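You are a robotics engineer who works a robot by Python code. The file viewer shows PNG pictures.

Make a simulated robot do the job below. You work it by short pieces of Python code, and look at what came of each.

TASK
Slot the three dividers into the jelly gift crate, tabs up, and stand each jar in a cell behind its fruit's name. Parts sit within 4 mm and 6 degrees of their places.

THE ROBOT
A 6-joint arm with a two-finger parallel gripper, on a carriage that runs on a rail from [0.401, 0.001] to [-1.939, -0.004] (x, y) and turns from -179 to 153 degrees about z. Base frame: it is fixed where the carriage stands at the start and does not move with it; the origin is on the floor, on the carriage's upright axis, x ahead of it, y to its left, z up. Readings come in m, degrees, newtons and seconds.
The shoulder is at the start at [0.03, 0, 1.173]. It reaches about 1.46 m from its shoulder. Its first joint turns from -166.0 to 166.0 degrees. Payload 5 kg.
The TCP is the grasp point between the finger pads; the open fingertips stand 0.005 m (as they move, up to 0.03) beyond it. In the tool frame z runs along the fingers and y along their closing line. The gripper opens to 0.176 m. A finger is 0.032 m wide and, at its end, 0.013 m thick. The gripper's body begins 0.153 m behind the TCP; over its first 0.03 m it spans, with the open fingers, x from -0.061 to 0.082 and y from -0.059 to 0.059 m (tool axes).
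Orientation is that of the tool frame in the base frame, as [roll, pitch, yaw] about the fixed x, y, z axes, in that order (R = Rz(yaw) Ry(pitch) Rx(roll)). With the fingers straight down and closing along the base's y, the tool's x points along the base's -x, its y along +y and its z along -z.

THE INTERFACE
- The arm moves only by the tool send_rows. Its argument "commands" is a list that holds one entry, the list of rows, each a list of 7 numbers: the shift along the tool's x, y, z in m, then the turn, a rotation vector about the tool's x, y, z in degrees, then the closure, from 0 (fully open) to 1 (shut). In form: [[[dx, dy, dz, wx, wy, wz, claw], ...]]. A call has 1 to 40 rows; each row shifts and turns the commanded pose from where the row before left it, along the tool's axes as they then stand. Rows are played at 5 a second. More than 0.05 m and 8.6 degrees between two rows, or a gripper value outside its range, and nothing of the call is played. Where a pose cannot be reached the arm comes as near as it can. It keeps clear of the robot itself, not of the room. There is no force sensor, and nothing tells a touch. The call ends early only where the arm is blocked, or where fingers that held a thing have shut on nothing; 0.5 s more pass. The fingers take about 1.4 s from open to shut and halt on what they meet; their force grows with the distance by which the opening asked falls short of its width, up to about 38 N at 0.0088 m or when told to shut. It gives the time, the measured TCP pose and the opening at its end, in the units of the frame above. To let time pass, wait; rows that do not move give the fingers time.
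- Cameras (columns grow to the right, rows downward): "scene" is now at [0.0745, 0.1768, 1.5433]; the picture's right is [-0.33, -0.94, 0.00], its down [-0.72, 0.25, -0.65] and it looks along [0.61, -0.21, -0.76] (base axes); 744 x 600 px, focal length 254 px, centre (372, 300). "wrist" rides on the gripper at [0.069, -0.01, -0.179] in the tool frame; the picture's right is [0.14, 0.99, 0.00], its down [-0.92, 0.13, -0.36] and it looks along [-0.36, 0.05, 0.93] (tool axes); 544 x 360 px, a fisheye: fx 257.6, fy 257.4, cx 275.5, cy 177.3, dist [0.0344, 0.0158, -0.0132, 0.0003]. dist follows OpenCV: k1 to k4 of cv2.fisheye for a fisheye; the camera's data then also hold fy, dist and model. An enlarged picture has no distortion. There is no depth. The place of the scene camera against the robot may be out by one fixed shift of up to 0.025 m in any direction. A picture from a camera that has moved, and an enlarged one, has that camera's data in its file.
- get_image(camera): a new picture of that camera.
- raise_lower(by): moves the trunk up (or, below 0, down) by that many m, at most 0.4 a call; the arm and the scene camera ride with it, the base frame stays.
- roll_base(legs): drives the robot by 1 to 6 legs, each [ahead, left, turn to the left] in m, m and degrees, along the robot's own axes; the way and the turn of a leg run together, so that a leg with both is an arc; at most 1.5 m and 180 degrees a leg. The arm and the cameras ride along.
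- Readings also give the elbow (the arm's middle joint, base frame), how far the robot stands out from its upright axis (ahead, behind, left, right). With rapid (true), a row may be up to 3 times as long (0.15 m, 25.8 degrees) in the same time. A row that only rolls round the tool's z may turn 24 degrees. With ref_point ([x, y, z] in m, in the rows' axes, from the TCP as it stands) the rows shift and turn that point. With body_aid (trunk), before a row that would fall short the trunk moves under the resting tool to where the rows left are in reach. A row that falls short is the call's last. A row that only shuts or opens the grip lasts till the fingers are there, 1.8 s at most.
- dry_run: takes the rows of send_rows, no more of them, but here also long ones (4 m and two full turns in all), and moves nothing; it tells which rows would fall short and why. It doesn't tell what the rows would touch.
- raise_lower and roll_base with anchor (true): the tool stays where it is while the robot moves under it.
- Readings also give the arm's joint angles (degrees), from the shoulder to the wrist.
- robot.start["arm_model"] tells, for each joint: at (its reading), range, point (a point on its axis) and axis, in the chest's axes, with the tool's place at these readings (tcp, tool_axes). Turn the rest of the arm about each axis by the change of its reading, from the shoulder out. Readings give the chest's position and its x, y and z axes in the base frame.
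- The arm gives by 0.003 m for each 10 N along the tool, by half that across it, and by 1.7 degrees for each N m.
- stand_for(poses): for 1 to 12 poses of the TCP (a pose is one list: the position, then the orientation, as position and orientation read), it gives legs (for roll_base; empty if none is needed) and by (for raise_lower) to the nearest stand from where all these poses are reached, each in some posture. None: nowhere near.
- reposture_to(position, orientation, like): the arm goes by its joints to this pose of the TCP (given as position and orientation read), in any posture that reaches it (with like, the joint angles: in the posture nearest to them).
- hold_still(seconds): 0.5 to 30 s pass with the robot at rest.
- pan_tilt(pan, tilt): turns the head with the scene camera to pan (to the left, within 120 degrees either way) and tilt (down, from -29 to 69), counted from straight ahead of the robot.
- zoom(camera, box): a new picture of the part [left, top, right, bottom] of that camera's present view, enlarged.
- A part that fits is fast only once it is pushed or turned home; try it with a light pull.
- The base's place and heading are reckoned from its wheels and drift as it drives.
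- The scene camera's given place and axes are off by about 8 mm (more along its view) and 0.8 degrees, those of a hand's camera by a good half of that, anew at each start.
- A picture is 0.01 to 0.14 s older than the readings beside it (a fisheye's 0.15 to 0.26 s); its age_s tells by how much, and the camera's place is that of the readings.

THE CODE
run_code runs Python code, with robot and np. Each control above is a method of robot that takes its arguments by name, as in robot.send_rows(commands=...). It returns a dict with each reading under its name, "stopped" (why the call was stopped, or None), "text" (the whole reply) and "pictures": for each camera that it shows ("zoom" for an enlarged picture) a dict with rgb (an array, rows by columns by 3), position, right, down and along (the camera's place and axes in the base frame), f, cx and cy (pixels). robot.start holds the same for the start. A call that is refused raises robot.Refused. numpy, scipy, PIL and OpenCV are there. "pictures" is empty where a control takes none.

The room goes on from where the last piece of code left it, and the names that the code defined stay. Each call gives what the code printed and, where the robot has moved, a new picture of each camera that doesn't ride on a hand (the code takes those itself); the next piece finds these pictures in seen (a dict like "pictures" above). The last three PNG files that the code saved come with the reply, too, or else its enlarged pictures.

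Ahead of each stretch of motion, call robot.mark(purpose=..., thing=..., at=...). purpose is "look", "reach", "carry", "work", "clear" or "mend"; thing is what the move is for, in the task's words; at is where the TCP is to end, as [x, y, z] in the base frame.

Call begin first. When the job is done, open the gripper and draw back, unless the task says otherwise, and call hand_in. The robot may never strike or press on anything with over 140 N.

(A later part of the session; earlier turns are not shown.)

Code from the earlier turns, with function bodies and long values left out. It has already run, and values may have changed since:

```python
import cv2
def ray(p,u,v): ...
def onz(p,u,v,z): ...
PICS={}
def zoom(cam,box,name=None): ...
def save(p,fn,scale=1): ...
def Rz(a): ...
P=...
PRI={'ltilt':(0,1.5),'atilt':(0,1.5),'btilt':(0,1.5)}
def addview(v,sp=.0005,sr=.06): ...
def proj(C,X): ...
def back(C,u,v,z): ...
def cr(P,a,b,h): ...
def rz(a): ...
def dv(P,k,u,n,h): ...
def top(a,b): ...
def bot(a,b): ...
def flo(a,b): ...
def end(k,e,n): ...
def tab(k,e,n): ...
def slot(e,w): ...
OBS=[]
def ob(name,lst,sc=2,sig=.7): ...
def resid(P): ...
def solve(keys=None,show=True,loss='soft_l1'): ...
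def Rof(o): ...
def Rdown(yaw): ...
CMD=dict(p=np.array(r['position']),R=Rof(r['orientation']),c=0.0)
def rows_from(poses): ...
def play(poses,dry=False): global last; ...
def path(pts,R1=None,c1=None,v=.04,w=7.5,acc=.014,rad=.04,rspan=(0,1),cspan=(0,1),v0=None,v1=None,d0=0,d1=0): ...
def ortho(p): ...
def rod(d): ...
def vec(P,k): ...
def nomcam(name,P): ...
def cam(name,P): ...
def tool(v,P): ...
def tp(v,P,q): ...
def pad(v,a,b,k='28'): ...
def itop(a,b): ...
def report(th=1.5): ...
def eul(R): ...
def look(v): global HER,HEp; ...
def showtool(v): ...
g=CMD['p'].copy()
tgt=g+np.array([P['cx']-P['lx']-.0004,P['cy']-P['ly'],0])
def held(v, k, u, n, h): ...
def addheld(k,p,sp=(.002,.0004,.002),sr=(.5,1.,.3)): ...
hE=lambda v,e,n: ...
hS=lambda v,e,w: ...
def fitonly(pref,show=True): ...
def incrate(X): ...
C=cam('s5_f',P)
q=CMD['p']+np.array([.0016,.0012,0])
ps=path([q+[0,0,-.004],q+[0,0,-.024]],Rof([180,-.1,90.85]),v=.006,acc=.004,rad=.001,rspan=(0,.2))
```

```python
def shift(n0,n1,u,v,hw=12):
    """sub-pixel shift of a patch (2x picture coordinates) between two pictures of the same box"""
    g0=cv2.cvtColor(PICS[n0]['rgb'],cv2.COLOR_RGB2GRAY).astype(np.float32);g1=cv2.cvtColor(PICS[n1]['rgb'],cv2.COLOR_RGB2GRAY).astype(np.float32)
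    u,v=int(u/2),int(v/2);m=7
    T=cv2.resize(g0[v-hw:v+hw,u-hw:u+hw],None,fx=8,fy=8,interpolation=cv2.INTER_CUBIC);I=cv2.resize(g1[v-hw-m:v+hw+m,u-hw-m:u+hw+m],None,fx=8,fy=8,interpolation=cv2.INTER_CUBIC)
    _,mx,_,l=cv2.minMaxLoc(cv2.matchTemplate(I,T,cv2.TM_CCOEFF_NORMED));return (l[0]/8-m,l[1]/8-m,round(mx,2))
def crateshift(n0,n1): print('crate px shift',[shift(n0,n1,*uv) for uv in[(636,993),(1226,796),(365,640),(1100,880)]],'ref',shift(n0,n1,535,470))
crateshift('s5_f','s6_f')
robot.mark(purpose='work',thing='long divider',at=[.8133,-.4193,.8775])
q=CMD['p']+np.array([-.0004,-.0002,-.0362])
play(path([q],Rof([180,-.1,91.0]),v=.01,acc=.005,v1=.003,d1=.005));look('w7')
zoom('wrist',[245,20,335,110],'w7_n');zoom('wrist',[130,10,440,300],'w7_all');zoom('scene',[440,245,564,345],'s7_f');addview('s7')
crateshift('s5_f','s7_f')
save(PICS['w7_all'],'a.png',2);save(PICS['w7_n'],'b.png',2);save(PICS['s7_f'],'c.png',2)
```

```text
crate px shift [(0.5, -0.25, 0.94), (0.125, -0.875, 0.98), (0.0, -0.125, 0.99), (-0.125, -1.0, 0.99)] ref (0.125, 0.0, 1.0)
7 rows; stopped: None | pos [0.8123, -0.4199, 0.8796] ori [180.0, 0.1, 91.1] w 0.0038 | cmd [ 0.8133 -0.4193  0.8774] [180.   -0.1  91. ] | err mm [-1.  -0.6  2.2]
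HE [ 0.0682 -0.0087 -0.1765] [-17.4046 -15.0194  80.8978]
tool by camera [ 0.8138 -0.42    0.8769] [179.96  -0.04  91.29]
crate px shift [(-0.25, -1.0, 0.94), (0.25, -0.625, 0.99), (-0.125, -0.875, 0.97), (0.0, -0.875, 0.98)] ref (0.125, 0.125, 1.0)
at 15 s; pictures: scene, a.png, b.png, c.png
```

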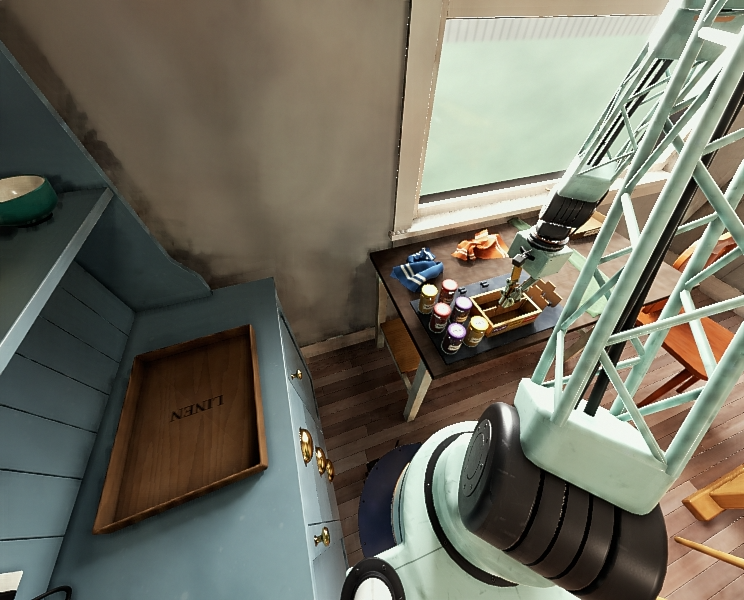

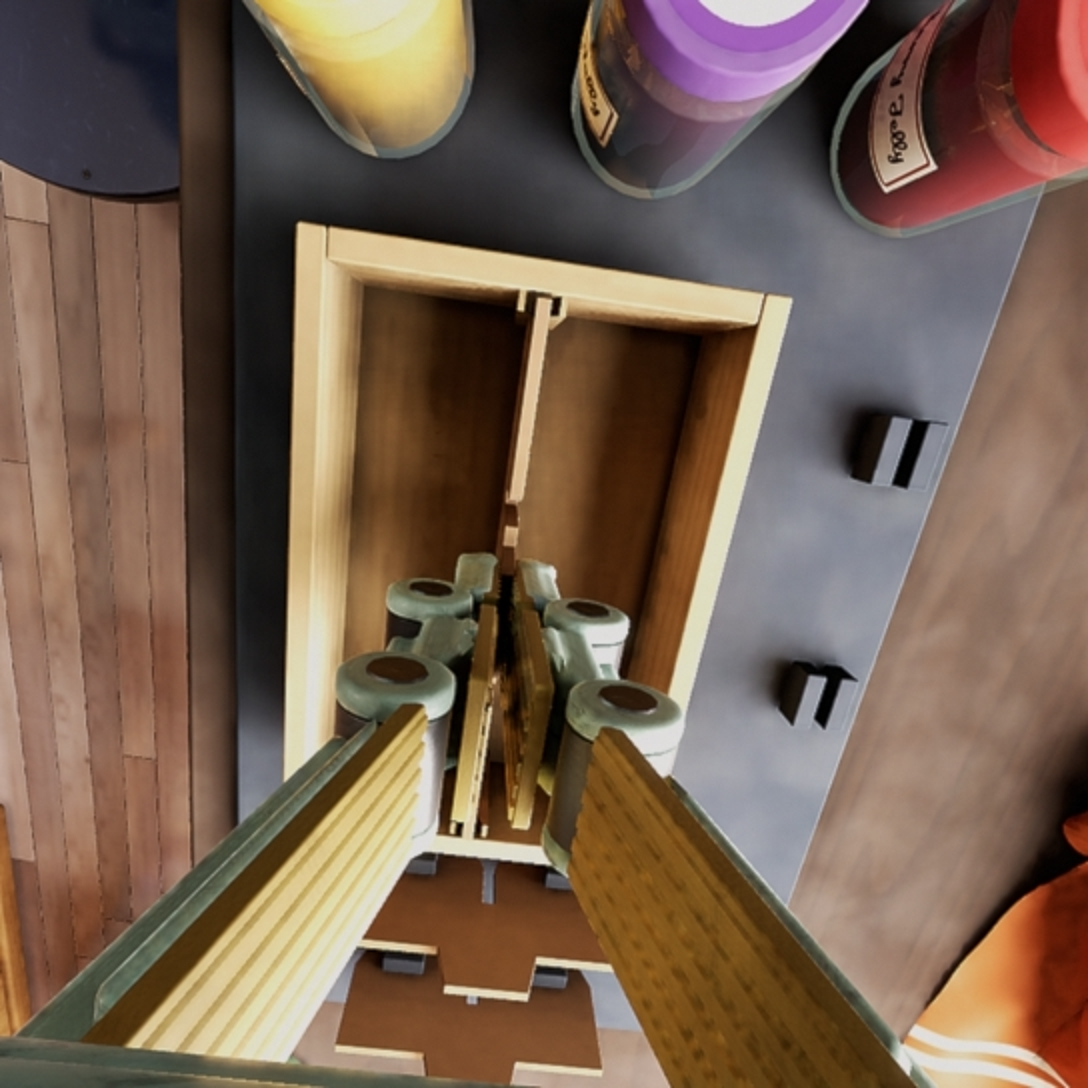

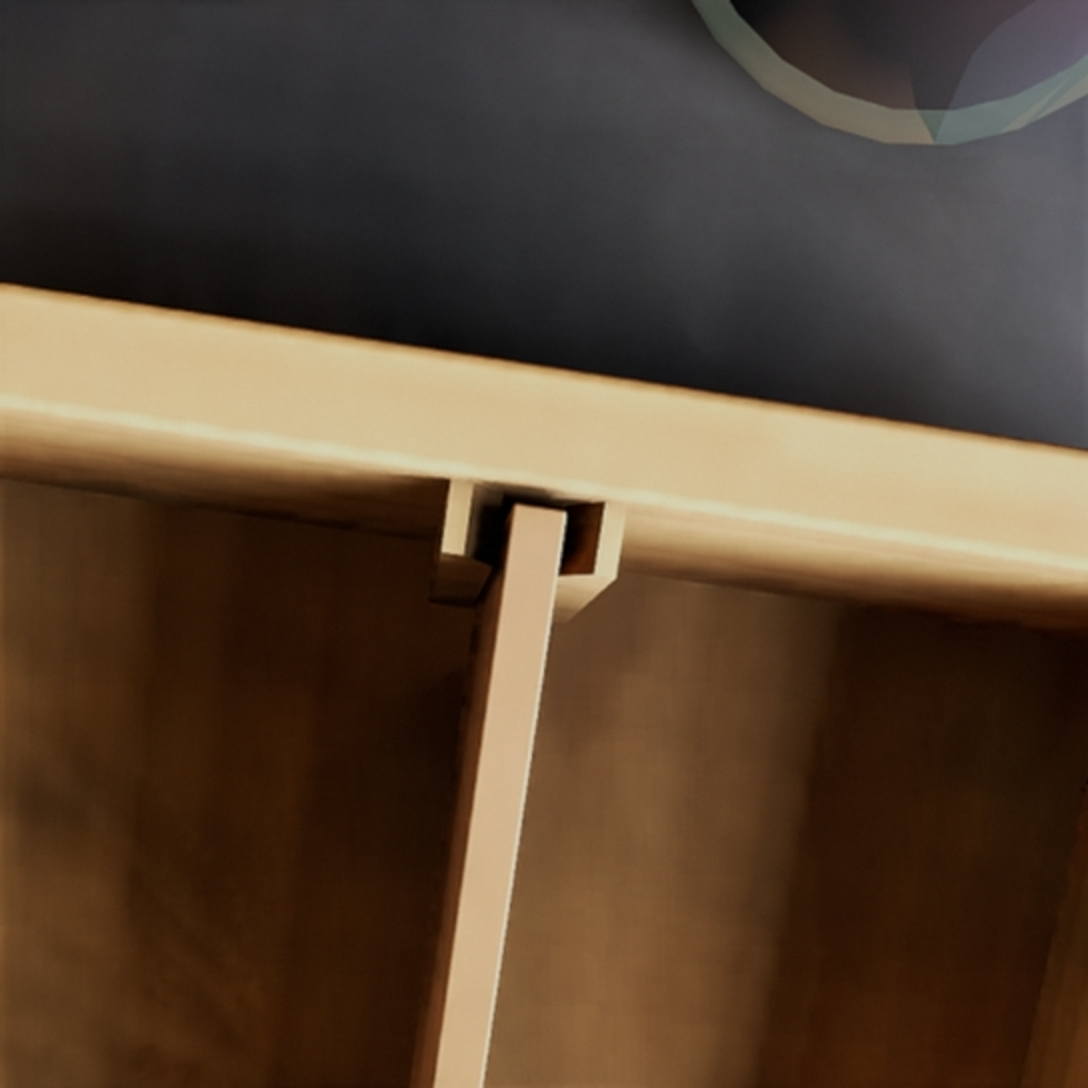

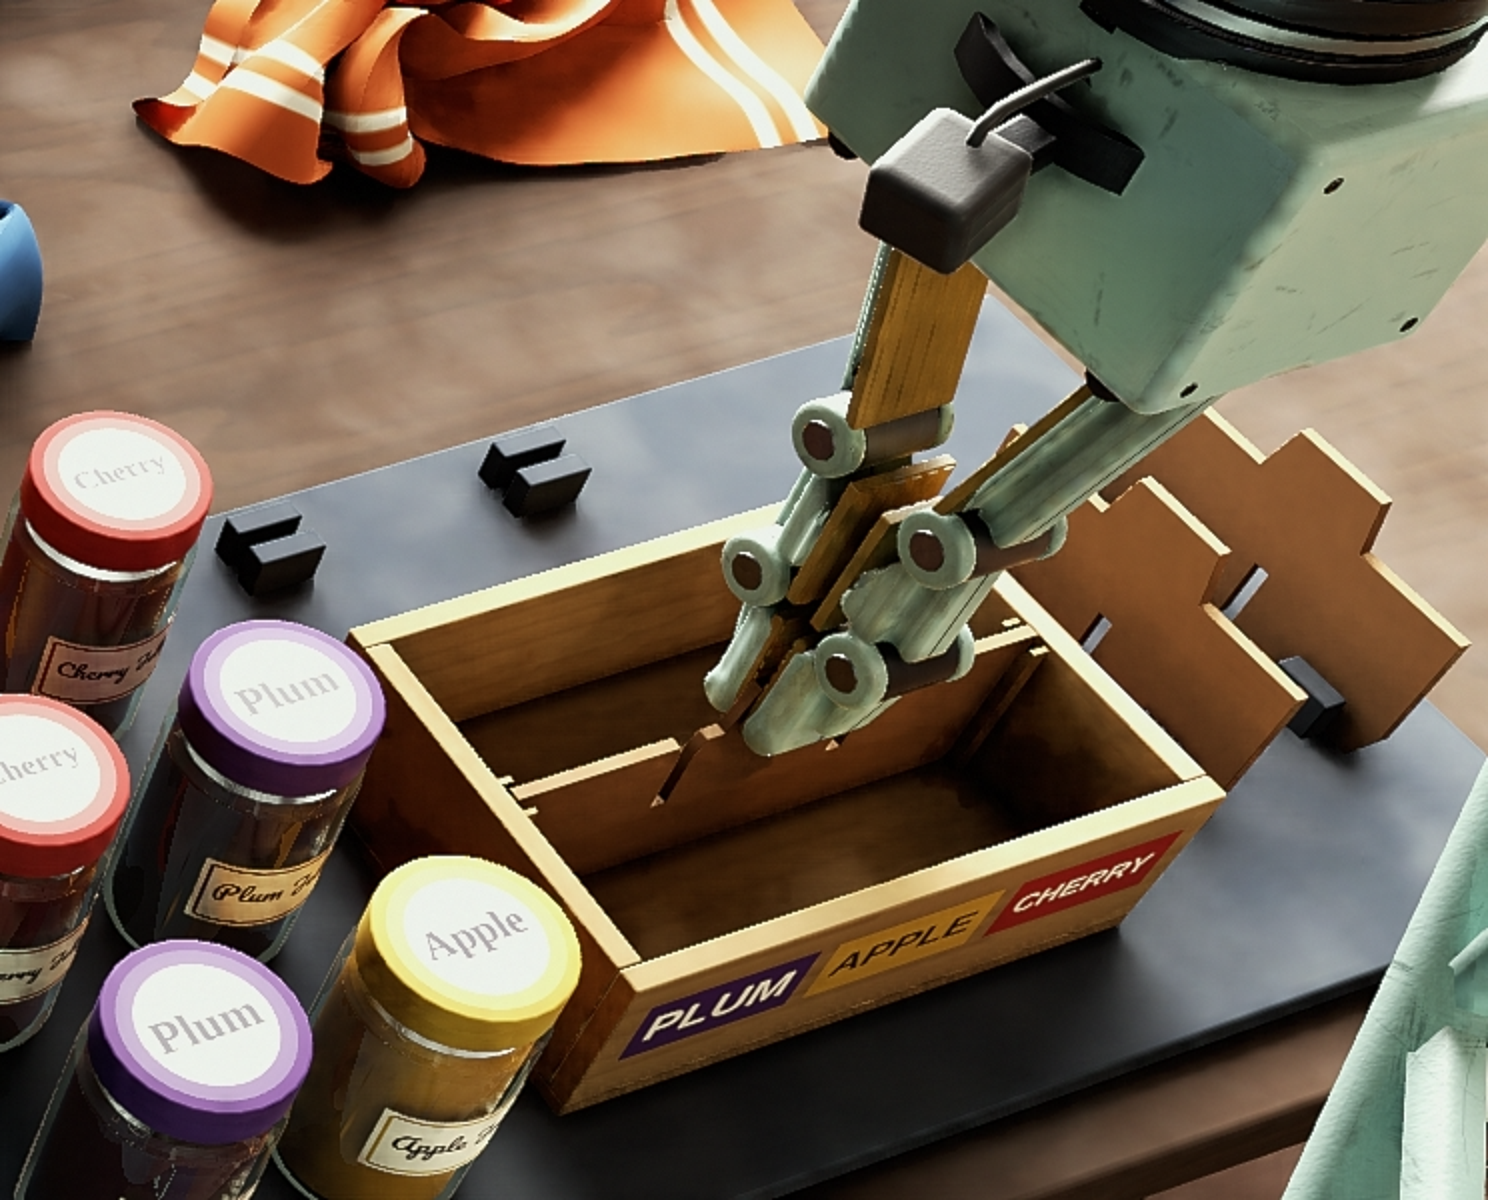

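```python
def ep(k,f):
    """the same model point with the crate where it lies in epoch k"""
    def g(P):
        Q=dict(P);Q['cx']=P['cx']+P[k+'x'];Q['cy']=P['cy']+P[k+'y'];Q['cyaw']=P['cyaw']+P[k+'yaw'];return f(Q)
    return g
def addep(k,prev=None):
    for a,sg in(('x',.003),('y',.003),('yaw',2.)):
        P[k+a]=P[prev+a] if prev else 0;PRI[k+a]=(P[k+a],sg)
addep('e7');addview('w7',.0012,.15)
ob('w7_all',[(ep('e7',top(-1,1)),298,222),(ep('e7',top(1,1)),792,298),(tab('a',-1,-1),444,993),(tab('a',1,-1),528,1001),(end('a',-1,-1),357,946),(end('b',-1,-1),335,1052),(end('b',1,-1),602,1078),(hE('w7',-1,1),462,837)])
ob('w7_n',[(hE('w7',1,1),515,503),(hE('w7',1,-1),566,511)],sig=1.)
ob('s7_f',[(ep('e7',top(1,1)),347,630.3),(ep('e7',top(-1,1)),635.5,991),(ep('e7',top(-1,-1)),1226.3,794.7),(hE('w7',1,1),516,799),(hE('w7',-1,1),1035,635),(hS('w7',1,1),651,807),(hS('w7',-1,1),826,748),(end('b',-1,1),1460,647),(tab('b',-1,1),1382,505)])
fitonly(['e7','w7','s7']);report();showtool('w7')
def incr(k,X): return (rz(P['cyaw']+P[k+'yaw']).T@(X-np.array([P['cx']+P[k+'x'],P['cy']+P[k+'y'],P['zb']])))*1e3
for e in(1,-1):
    for h in(0,P['Hd']): print(e,round(h,3),incr('e7',held('w7','hL',e*P['Ll']/2,0,h)(P)).round(2))
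print('grip shift',shift('w6_n','w7_n',535,540),shift('w6_all','w7_all',430,600),shift('w6_all','w7_all',590,620))
print(last['text'])
```

```text
rms 0.8022330031933794 464
e7x=0.0001±0.0004, e7y=-0.0001±0.0004, e7yaw=-0.1018±0.1235
s1_crate [501. 996.] [-2.7  0.7]
s1_crate [763. 492.] [-1.1 -1. ]
w1_crate [712. 568.] [-1.8  0.4]
s0_b [299. 856.] [-1.6  1.2]
w3_f [658. 888.] [ 0.5 -2.4]
w7_all [357. 946.] [-7.5 -0.5]
w7 tool [ 0.8131 -0.4202  0.8784] [179.87  -0.01  90.75] dp mm [-0.28  0.45 -1.38] dr [-0.04 -0.12  0.54]
1 0 [-0.25 88.26  5.84]
1 0.056 [-0.11 88.35 61.95]
-1 0 [ -0.36 -89.12   6.1 ]
-1 0.056 [ -0.22 -89.04  62.22]
grip shift (-0.125, -1.5, 0.99) (0.25, 0.5, 0.69) (0.0, -0.125, 1.0)
clock: 15.1
position: [0.8123, -0.4199, 0.8796]
orientation: [180.0, 0.1, 91.1]
grip_width: 0.0038
joint angles: [45.5, 37.9, 0.0, 128.6, 0.2, 13.5, 43.0]
elbow: [0.7088, -0.3098, 1.6579]
joints allow a turn about the tool's z of: [130.0, -210.0]
trunk travel left (down, up): [-0.14, 0.21]
robot x, y, heading: [0.3709, 0.0031, -0.2]
stands out: [0.51, 2.541, 0.348, 0.488]
chest position: [0.3724, -0.0006, 1.1727]
chest axes: [[1.0, -0.0032, 0.0001], [0.0032, 1.0, 0.0], [-0.0001, 0.0, 1.0]]
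head pan, tilt: [-19.4, 49.8]
at 15 s; pictures: none, as the robot has not moved
```

```python
OBS[:]=[o for o in OBS if not(o[0]=='w7_all' and o[2][0]==178.5)]
fitonly(['e7','w7','s7']);showtool('w7')
for e in(1,-1):
    for h in(0,P['Hd']): print(e,round(h,3),incr('e7',held('w7','hL',e*P['Ll']/2,0,h)(P)).round(2))
def tri(lst):
    A=np.zeros((3,3));b=np.zeros(3);rs=[]
    for n,u,v in lst:
        o,R,f,cx,cy=cam(n,P);d=R@np.array([(u/2-cx)/f,(v/2-cy)/f,1]);d/=np.linalg.norm(d);M=np.eye(3)-np.outer(d,d);A+=M;b+=M@o;rs.append((M,o))
    X=np.linalg.solve(A,b);return X,[round(1e3*np.linalg.norm(M@(X-o)),2) for M,o in rs]
o,R=tool('w2',P)
for l in[[('w2_long',871,833),('s2_f',502,546)],[('w2_long',248,753),('s2_f',648,688)],[('w2_long',118,938),('s2_f',722,535)]]:
    X,e=tri(l);print((R.T@(X-o)*1e3).round(1),e)
def ontoolx(n,v,u_,v_,x):
    o,R=tool(v,P);c,Rc,f,cx,cy=cam(n,P);d=R.T@Rc@np.array([(u_/2-cx)/f,(v_/2-cy)/f,1]);c=R.T@(c-o);return ((c+d*(x-c[0])/d[0])*1e3).round(1)
for uv in[(142,772),(348,785),(767,845),(970,875)]: print('knuckle edge',ontoolx('w2_long','w2',*uv,.018))
for uv in[(335,690),(772,745),(740,818),(405,778)]: print('tip',ontoolx('w2_long','w2',*uv,.0156))
```

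```text
rms 0.629247614023494 462
e7x=0.0002±0.0004, e7y=-0.0003±0.0004, e7yaw=-0.1049±0.1229
w7 tool [ 0.8133 -0.4204  0.8783] [179.87  -0.02  90.77] dp mm [-0.15  0.63 -1.22] dr [-0.04 -0.11  0.51]
1 0 [-0.24 88.25  5.75]
1 0.056 [-0.1  88.33 61.87]
-1 0 [ -0.26 -89.14   6.  ]
-1 0.056 [ -0.12 -89.06  62.11]
[ 18.1  32.5 -15.7] [np.float64(0.4), np.float64(0.4)]
[ 17.3 -32.2 -14.5] [np.float64(0.47), np.float64(0.47)]
[ 17.3 -33.5 -64.7] [np.float64(0.59), np.float64(0.59)]
knuckle edge [ 18.  -40.2 -28.5]
knuckle edge [ 18.  -21.3 -24. ]
knuckle edge [ 18.   20.  -25.1]
knuckle edge [ 18.   40.1 -26. ]
tip [ 15.6 -27.6  20.8]
tip [15.6 27.3 23.3]
tip [15.6 19.5 -9.6]
tip [ 15.6 -16.4 -11.4]
at 15 s; pictures: none, as the robot has not moved
```

```python
def cl(w): return 1-w/.1762
robot.mark(purpose='clear',thing='long divider',at=[.8133,-.4193,.8775])
play([(CMD['p'],CMD['R'],cl(.022))])
gA=dv(P,'a',.023,0,0);gA[2]=.864
robot.mark(purpose='reach',thing='first short divider',at=[float(x) for x in gA])
p0=CMD['p'].copy()
ps=path([[p0[0],p0[1],.945],[gA[0],gA[1],.945],gA],Rdown(181.05),v=.035,w=8.3,acc=.01,rad=.04,rspan=(.11,.86),v1=.014,d1=.03)
play(ps);look('w8')
zoom('wrist',[200,10,370,290],'w8_long');zoom('wrist',[225,60,345,180],'w8_f');zoom('wrist',[130,10,440,300],'w8_all');zoom('scene',[440,245,564,345],'s8_f');addview('s8')
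crateshift('s7_f','s8_f')
save(PICS['w8_all'],'a.png',2);save(PICS['w8_f'],'b.png',2);save(PICS['s8_f'],'c.png',2)
```

```text
1 rows; stopped: None | pos [0.8128, -0.4201, 0.876] ori [180.0, 0.1, 91.1] w 0.0221 | cmd [ 0.8133 -0.4193  0.8774] [180.   -0.1  91. ] | err mm [-0.5 -0.8 -1.4]
17 rows; stopped: None | pos [0.8532, -0.5691, 0.8642] ori [-180.0, -0.1, -178.9] w 0.0221 | cmd [ 0.8539 -0.5689  0.864 ] [-180.      0.   -178.95] | err mm [-0.7 -0.2  0.2]
HE [ 0.0691 -0.0086 -0.1781] [-17.4177 -15.3452  80.9651]
tool by camera [ 0.8531 -0.5682  0.8633] [-179.87   -0.02 -178.83]
crate px shift [(0.125, 0.125, 0.98), (0.125, 0.0, 0.98), (0.0, 0.0, 1.0), (0.0, 0.0, 0.99)] ref (0.0, -0.125, 1.0)
at 20 s; pictures: scene, a.png, b.png, c.png
```

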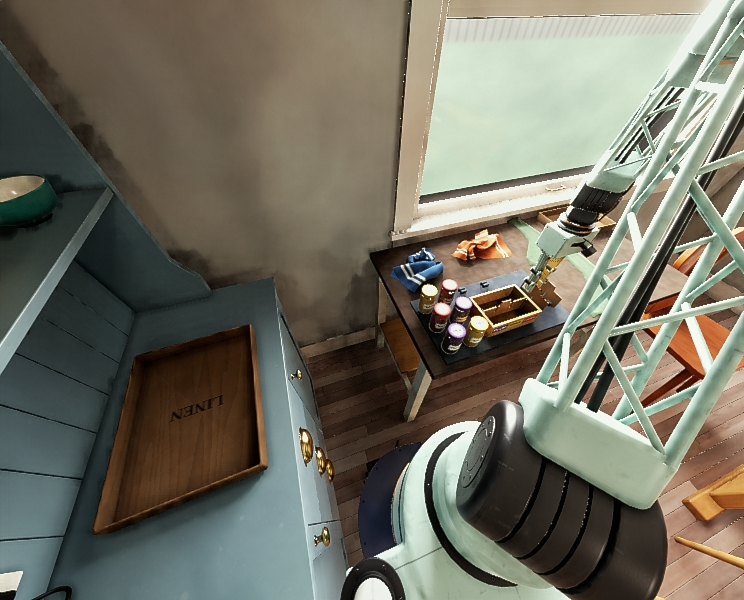

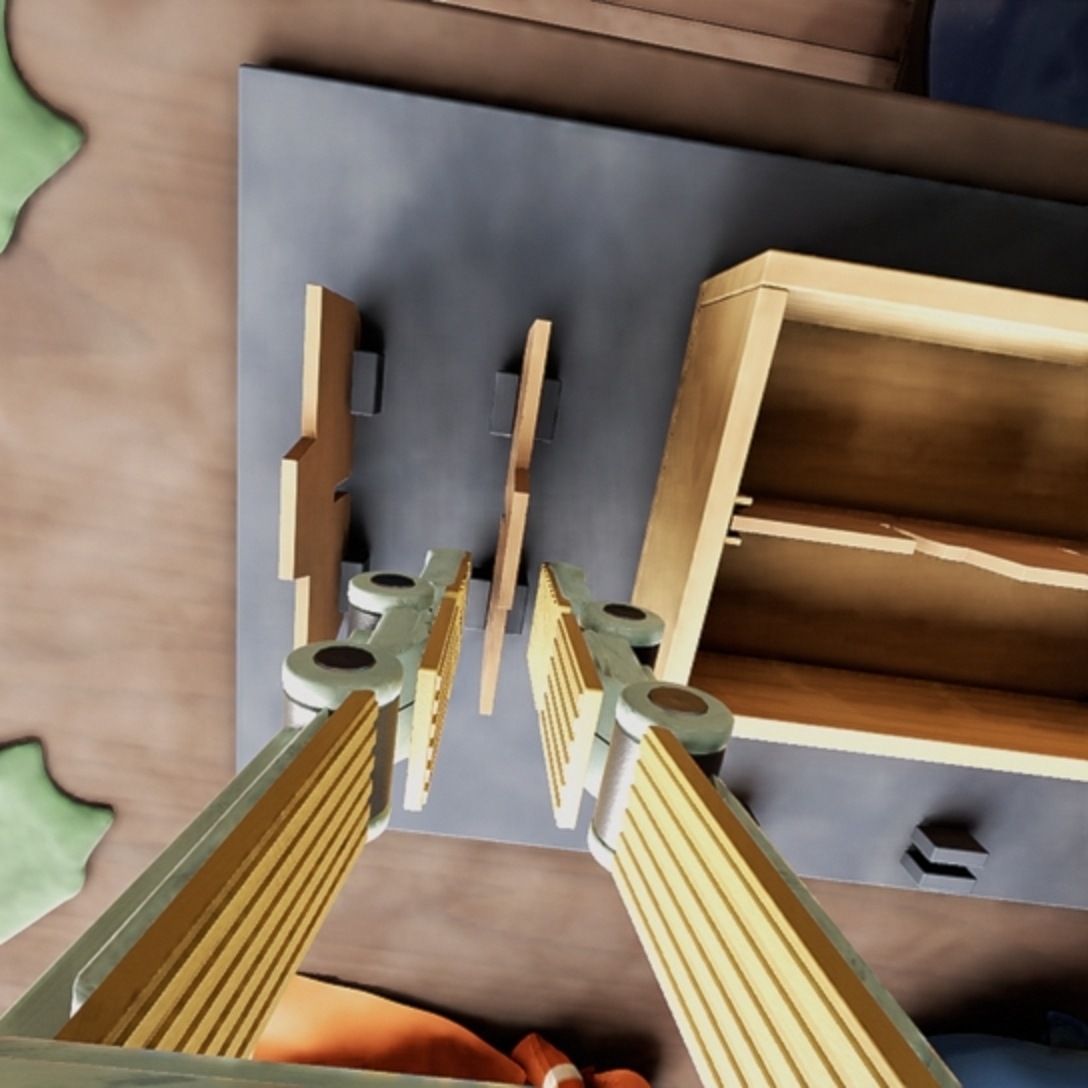

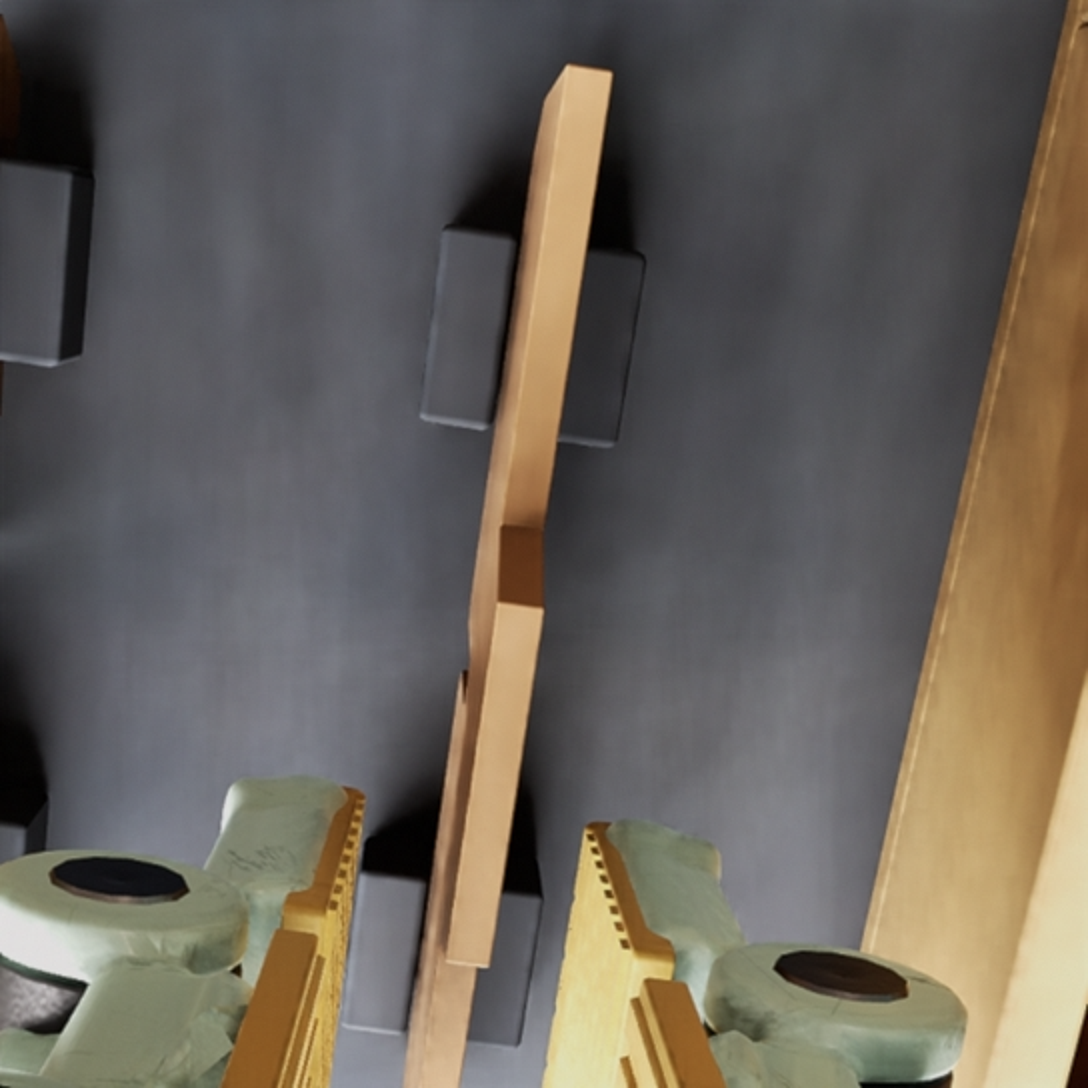

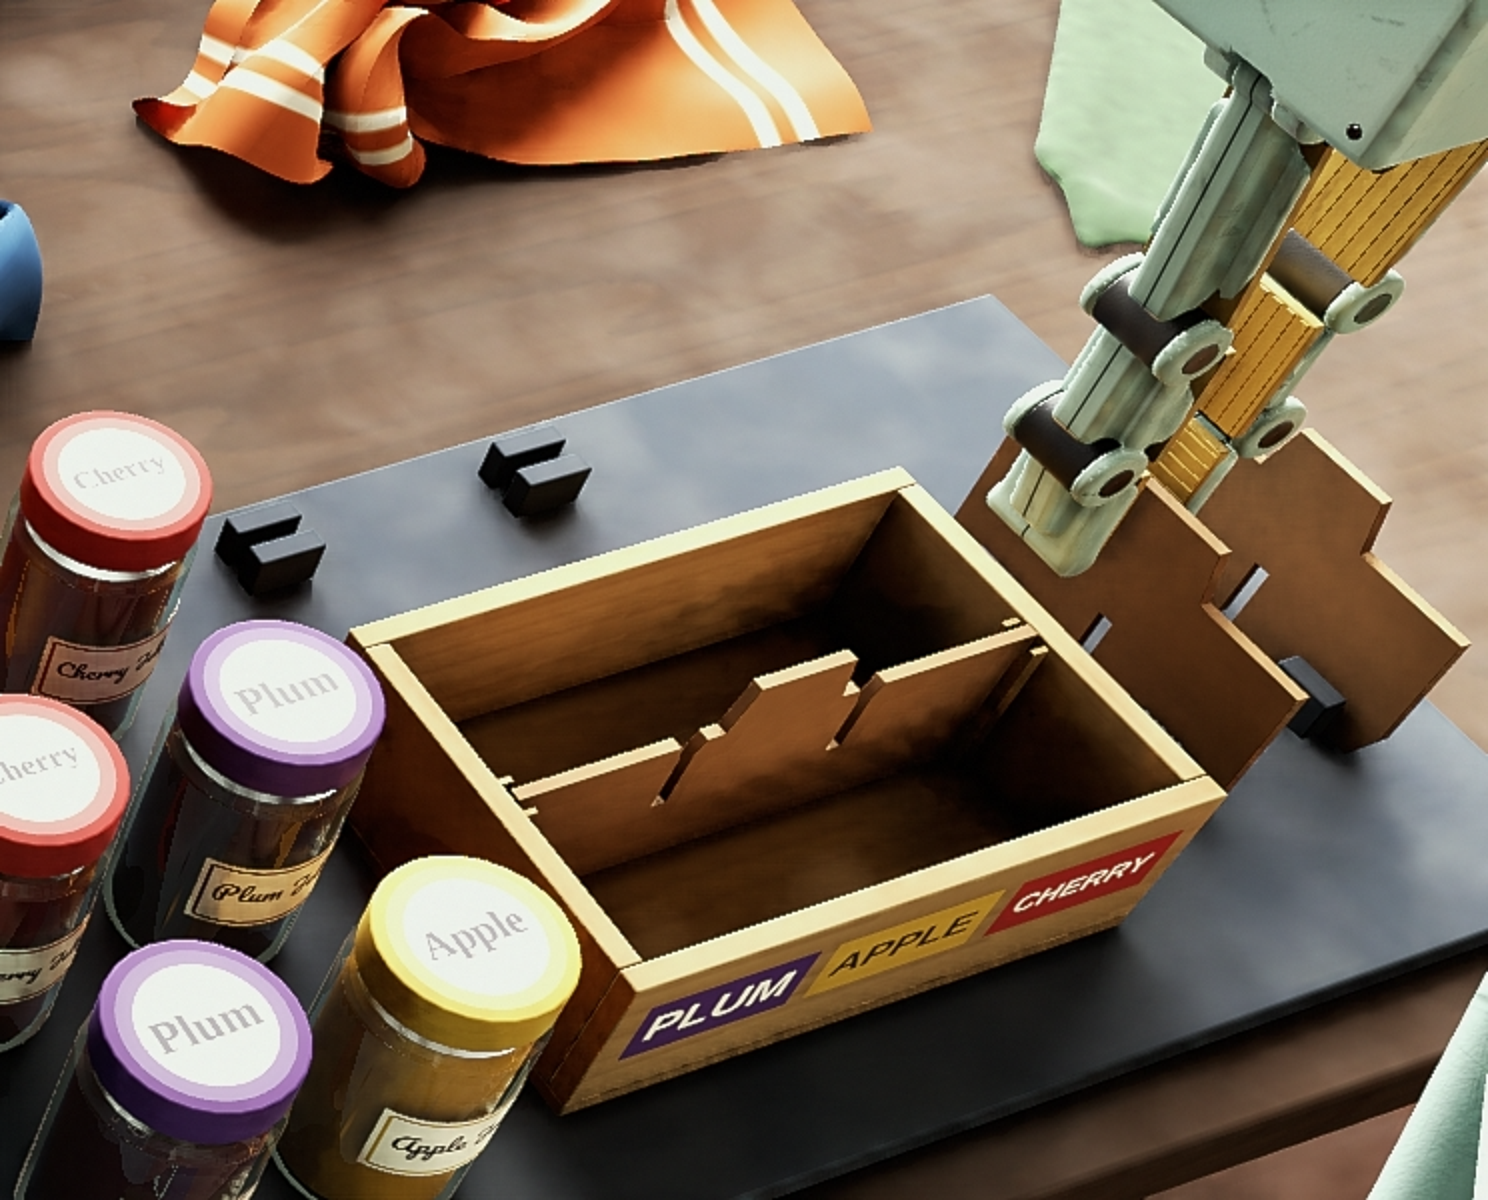

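```python
P.update(Lb=-.0004);PRI['Lb']=(0,.0007)
def Lin(k,u,a,h): return ep(k,lambda P:cr(P,a*P['td']/2,P['Lb']+u(P),h(P)))
addview('w8',.0006,.12)
ob('w8_all',[(ep('e7',top(-1,-1)),769,250),(end('b',-1,-1),307,284),(end('b',-1,1),323,287),(tab('b',-1,-1),282,458),(tab('b',-1,1),298,461),(tab('b',1,-1),279,579),(tab('b',1,1),294,580),(end('a',1,-1),479,713),(end('a',1,1),492,715),
  (Lin('e7',lambda P:-P['Ll']/2,-1,lambda P:P['H']),735,515),(Lin('e7',lambda P:-P['Ll']/2,1,lambda P:P['H']),731,529)])
ob('w8_f',[(end('a',-1,-1),568,65),(end('a',-1,1),613,71),(tab('a',-1,-1),497,602),(tab('a',-1,1),543,607),(tab('a',1,-1),447,962),(tab('a',1,1),489,967),(pad('w8',1,1,'22'),587,824),(pad('w8',1,-1,'22'),367,792)],sig=1.)
P.update(zt22=.029,op22=.0221);PRI['zt22']=(.029,.001);PRI['op22']=(.0221,.0015)
ob('s8_f',[(ep('e7',top(1,1)),347,630.3),(ep('e7',top(-1,1)),635.5,991),(ep('e7',top(-1,-1)),1226.3,794.7),(ep('e7',top(1,-1)),899,465),(end('b',-1,1),1460,647),(tab('b',-1,1),1382,505),
  (Lin('e7',lambda P:P['Wt']/2,-1,lambda P:P['H']+P['Ht']),762,688),(Lin('e7',lambda P:-P['Wt']/2,-1,lambda P:P['H']+P['Ht']),857,658),(Lin('e7',lambda P:P['Ll']/2,-1,lambda P:P['H']),516,799),(Lin('e7',lambda P:-P['Ll']/2,-1,lambda P:P['H']),1035,635)])
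for v in('w1','w2','w3','w5'): addview(v,.0006,.12)
solve();report();o,R=showtool('w8')
for u in(-.058,.023,.058): print('A in tool',(R.T@(dv(P,'a',u,0,P['Hd'])-o)*1e3).round(2))
```

```text
rms 0.528647443978025 686
zb=0.7887±0.0009, cx=0.8128±0.0004, cy=-0.4195±0.0004, cyaw=1.0735±0.1375, L=0.1947±0.0004, W=0.1332±0.0003, H=0.0618±0.0003, t=0.0078±0.0001, tf=0.0073±0.0005, lx=0.9526±0.0006, ly=-0.4071±0.0005, lyaw=91.0363±0.1470, ltilt=-0.0676±0.3461, Ll=0.1774±0.0004, Hd=0.0560±0.0003, Wt=0.0319±0.0002, Ht=0.0181±0.0002, td=0.0038±0.0001, so=0.0305±0.0002, sw=0.0045±0.0003, sd=0.0284±0.0004, ax=0.8303±0.0005, ay=-0.5691±0.0006, ayaw=1.0116±0.1524, atilt=-0.1389±0.3728, bx=0.8314±0.0006, by=-0.6293±0.0007, byaw=0.8869±0.1549, btilt=-0.0419±0.4612, Ls=0.1166±0.0003, Hs=0.0560±0.0004, Hts=0.0180±0.0002, Wts=0.0319±0.0001, Sp0=-0.0024±0.0021, Sr0=-0.0068±0.0835, Sp1=0.0223±0.0016, Sr1=-0.5528±0.1179, Sp2=0.0125±0.0023, Sr2=-0.6628±0.1121, Wcp0=0.0006±0.0004, Wcr0=0.2265±0.0855, Wcp1=0.0014±0.0004, Wcr1=-0.1252±0.1003, Wcp2=0.0004±0.0010, Wcr2=0.0518±0.1302, pw=0.0313±0.0003, zt28=0.0298±0.0007, op28=0.0289±0.0004, zt20=0.0281±0.0007, op20=0.0207±0.0003, hLp0=0.0000±0.0002, hLr0=0.3663±0.3012, hLp1=0.0001±0.0001, hLr1=-0.1223±0.1743, hLp2=0.0214±0.0009, hLr2=-0.1642±0.1451, ch=0.0060±0.0004, chh=0.0100±1.0000, e7x=0.0005±0.0002, e7y=-0.0004±0.0003, e7yaw=-0.0520±0.0914, Lb=-0.0003±0.0003, zt22=0.0289±0.0007, op22=0.0222±0.0003
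s1_crate [501. 996.] [-2.8  0.7]
s1_crate [763. 492.] [-1.1 -1.1]
w1_crate [817. 207.] [-1.5 -0.2]
w1_crate [712. 568.] [-1.9  0.5]
s0_b [299. 856.] [-1.7  1.2]
w3_f [434. 434.] [0.8 1.4]
w3_f [658. 888.] [ 1.1 -2.4]
w8 tool [ 0.8545 -0.5688  0.864 ] [-179.82    0.08 -178.91] dp mm [-0.53  1.15 -0.18] dr [-0.09 -0.08  0.05]
A in tool [82.28  0.14 19.13]
A in tool [ 1.28  0.03 19.24]
A in tool [-33.72  -0.02  19.29]
at 20 s; pictures: none, as the robot has not moved
```

```python
play([(CMD['p'],CMD['R'],1.)])
assert .002<last['grip_width']<.006
g=CMD['p'].copy()
d=Lin('e7',lambda P:-P['so'],0,lambda P:0)(P)-dv(P,'a',0,0,0);tgt=g+d
robot.mark(purpose='carry',thing='first short divider',at=[float(tgt[0]),float(tgt[1]),float(g[2]+.006)])
play(path([g+[0,0,.088],tgt+[0,0,.088],tgt+[0,0,.066]],Rdown(181.0),v=.035,acc=.01,rad=[.04,.022],v0=.012,d0=.02,v1=.01,d1=.025));look('w9')
zoom('wrist',[225,60,345,180],'w9_f');zoom('wrist',[130,10,440,300],'w9_all');zoom('scene',[440,245,564,345],'s9_f');addview('s9')
save(PICS['w9_all'],'a.png',2);save(PICS['w9_f'],'b.png',2);save(PICS['s9_f'],'c.png',2)
```

```text
1 rows; stopped: None | pos [0.8532, -0.5691, 0.8642] ori [-180.0, -0.1, -178.9] w 0.0042 | cmd [ 0.8539 -0.5689  0.864 ] [-180.      0.   -178.95] | err mm [-0.7 -0.2  0.2]
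12 rows; stopped: None | pos [0.8383, -0.4522, 0.9288] ori [179.9, -0.2, -178.9] w 0.0042 | cmd [ 0.8375 -0.4505  0.93  ] [-180.    0. -179.] | err mm [ 0.8 -1.7 -1.2]
HE [ 0.0688 -0.0079 -0.1792] [-17.5117 -15.3923  80.9428]
tool by camera [ 0.8388 -0.4505  0.9291] [ 180.     -0.03 -178.82]
at 23 s; pictures: scene, a.png, b.png, c.png
```

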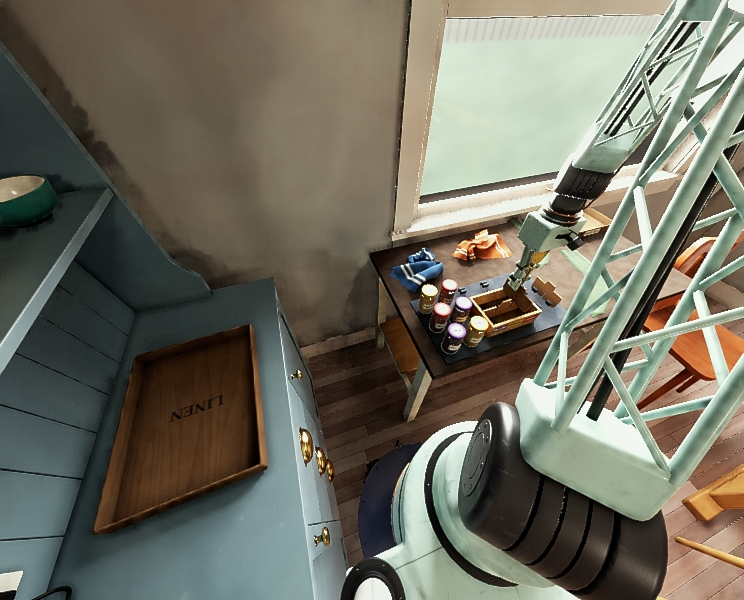

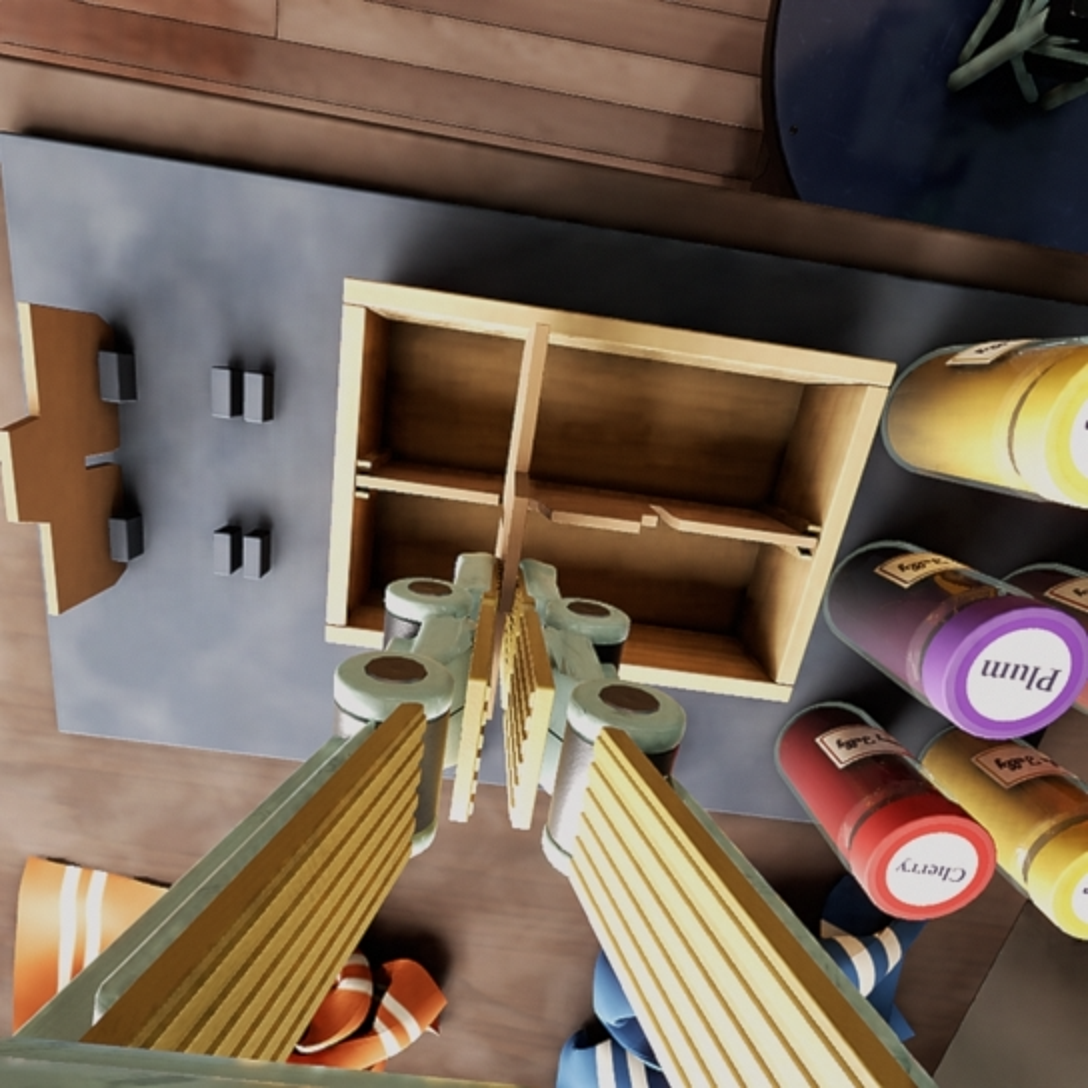

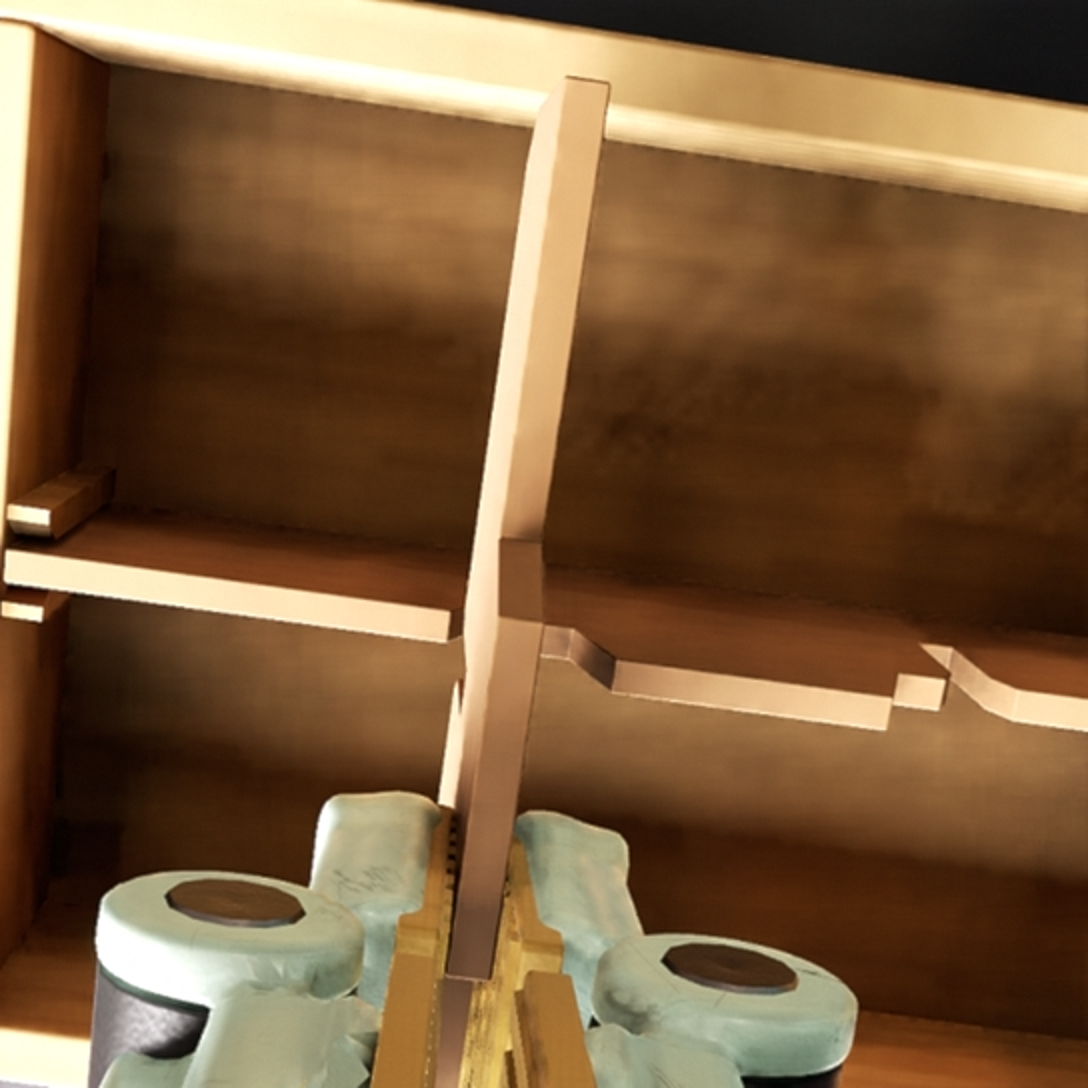

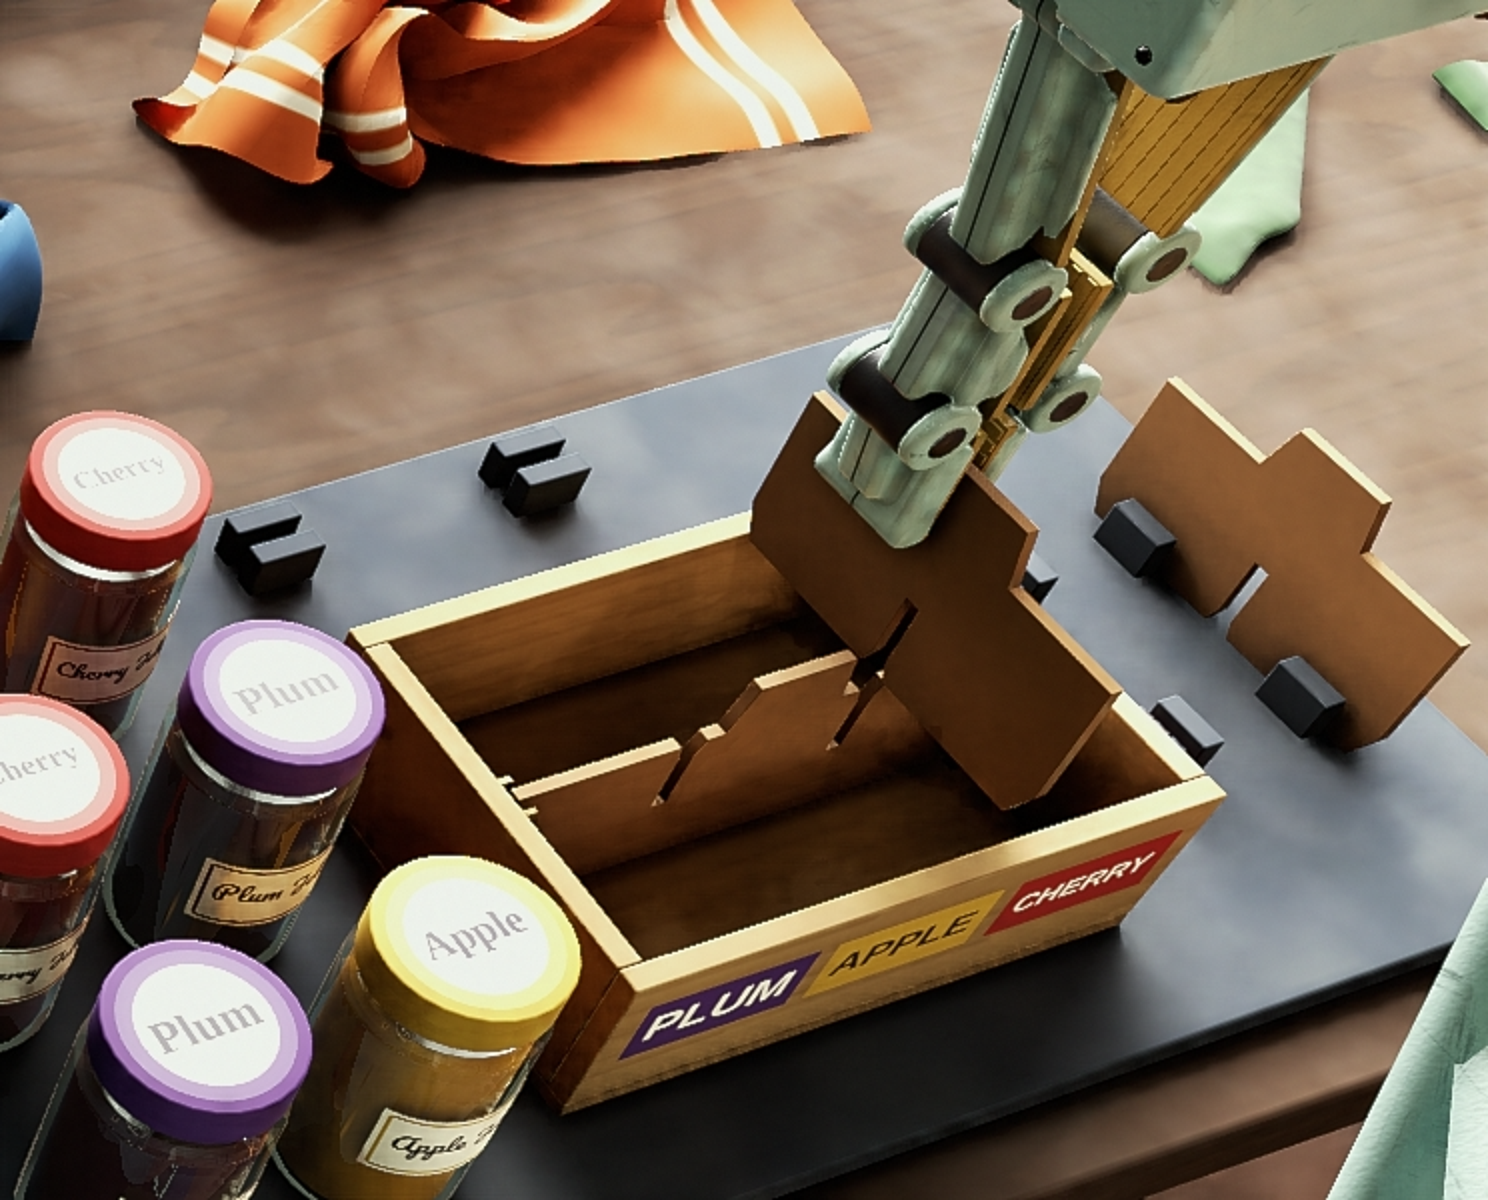

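```python
addview('w9',.0006,.12);addheld('hA',[.0235,0,.013])
sE=lambda v,k,e,n:held(v,k,lambda P:e*P['Ls']/2,n,lambda P:P['Hs'])
sT=lambda v,k,e,n:held(v,k,lambda P:e*P['Wts']/2,n,lambda P:P['Hs']+P['Hts'])
sB=lambda v,k,e,n:held(v,k,lambda P:e*(P['Ls']/2-P['ch']),n,0)
LT=lambda k,e,a:Lin(k,lambda P:e*P['Wt']/2,a,lambda P:P['H']+P['Ht'])
LE=lambda k,e,a:Lin(k,lambda P:e*P['Ll']/2,a,lambda P:P['H'])
ob('w9_all',[(ep('e7',top(-1,-1)),345,278),(ep('e7',top(-1,1)),896,364),(ep('e7',top(1,1)),789,701),(ep('e7',top(1,-1)),325,641),(end('b',-1,1),30,304),(end('b',1,1),60,614)])
ob('w9_f',[(sE('w9','hA',1,1),566,76),(sE('w9','hA',1,-1),610,83),(sT('w9','hA',1,1),498,617),(sT('w9','hA',1,-1),543,622),(sT('w9','hA',-1,1),447,974),(sT('w9','hA',-1,-1),490,978),
  (LT('e7',-1,-1),616,659),(LT('e7',-1,1),611,691),(LT('e7',1,-1),892,697),(LT('e7',1,1),886,729),(LE('e7',-1,-1),7,548),(LE('e7',-1,1),4,581)],sig=1.)
ob('s9_f',[(ep('e7',top(1,1)),347,630.3),(ep('e7',top(-1,1)),635.5,991),(ep('e7',top(-1,-1)),1226.3,794.7),(end('b',-1,1),1460,647),(tab('b',-1,1),1382,505),(LT('e7',1,-1),762,688),(LT('e7',-1,-1),857,658),
  (sE('w9','hA',-1,-1),814,394),(sE('w9','hA',1,-1),1110,696),(sT('w9','hA',1,-1),1028,533),(sB('w9','hA',1,-1),1002,810)])
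fitonly(['hA','w9','s9']);report(2);showtool('w9')
for e in(1,0,-1):
    for h in(0,P['Hd']): print(e,round(h,3),incr('e7',held('w9','hA',e*P['Ls']/2,0,h)(P)).round(2))
print('slot',(P['Lb']-P['so'])*1e3)
```

```text
rms 0.6627463961225528 614
hAp0=0.0232±0.0001, hAr0=0.5404±0.3692, hAp1=0.0001±0.0001, hAr1=0.7896±0.2543, hAp2=0.0141±0.0004, hAr2=0.0705±0.1403
s1_crate [501. 996.] [-2.8  0.7]
s0_b [299. 856.] [-1.7  1.2]
w3_f [658. 888.] [ 1.1 -2.4]
s9_f [1110.  696.] [ 1.1 -2.3]
w9 tool [ 0.8381 -0.4504  0.9322] [-179.96    0.09 -178.92] dp mm [ 0.53  0.1  -3.17] dr [-0.11 -0.1   0.08]
1 0 [-58.03 -31.51  68.01]
1 0.056 [-57.36 -30.94 123.99]
0 0 [  0.25 -31.53  67.3 ]
0 0.056 [  0.93 -30.96 123.28]
-1 0 [ 58.54 -31.55  66.6 ]
-1 0.056 [ 59.22 -30.98 122.57]
slot -30.823008291984344
at 23 s; pictures: none, as the robot has not moved
```

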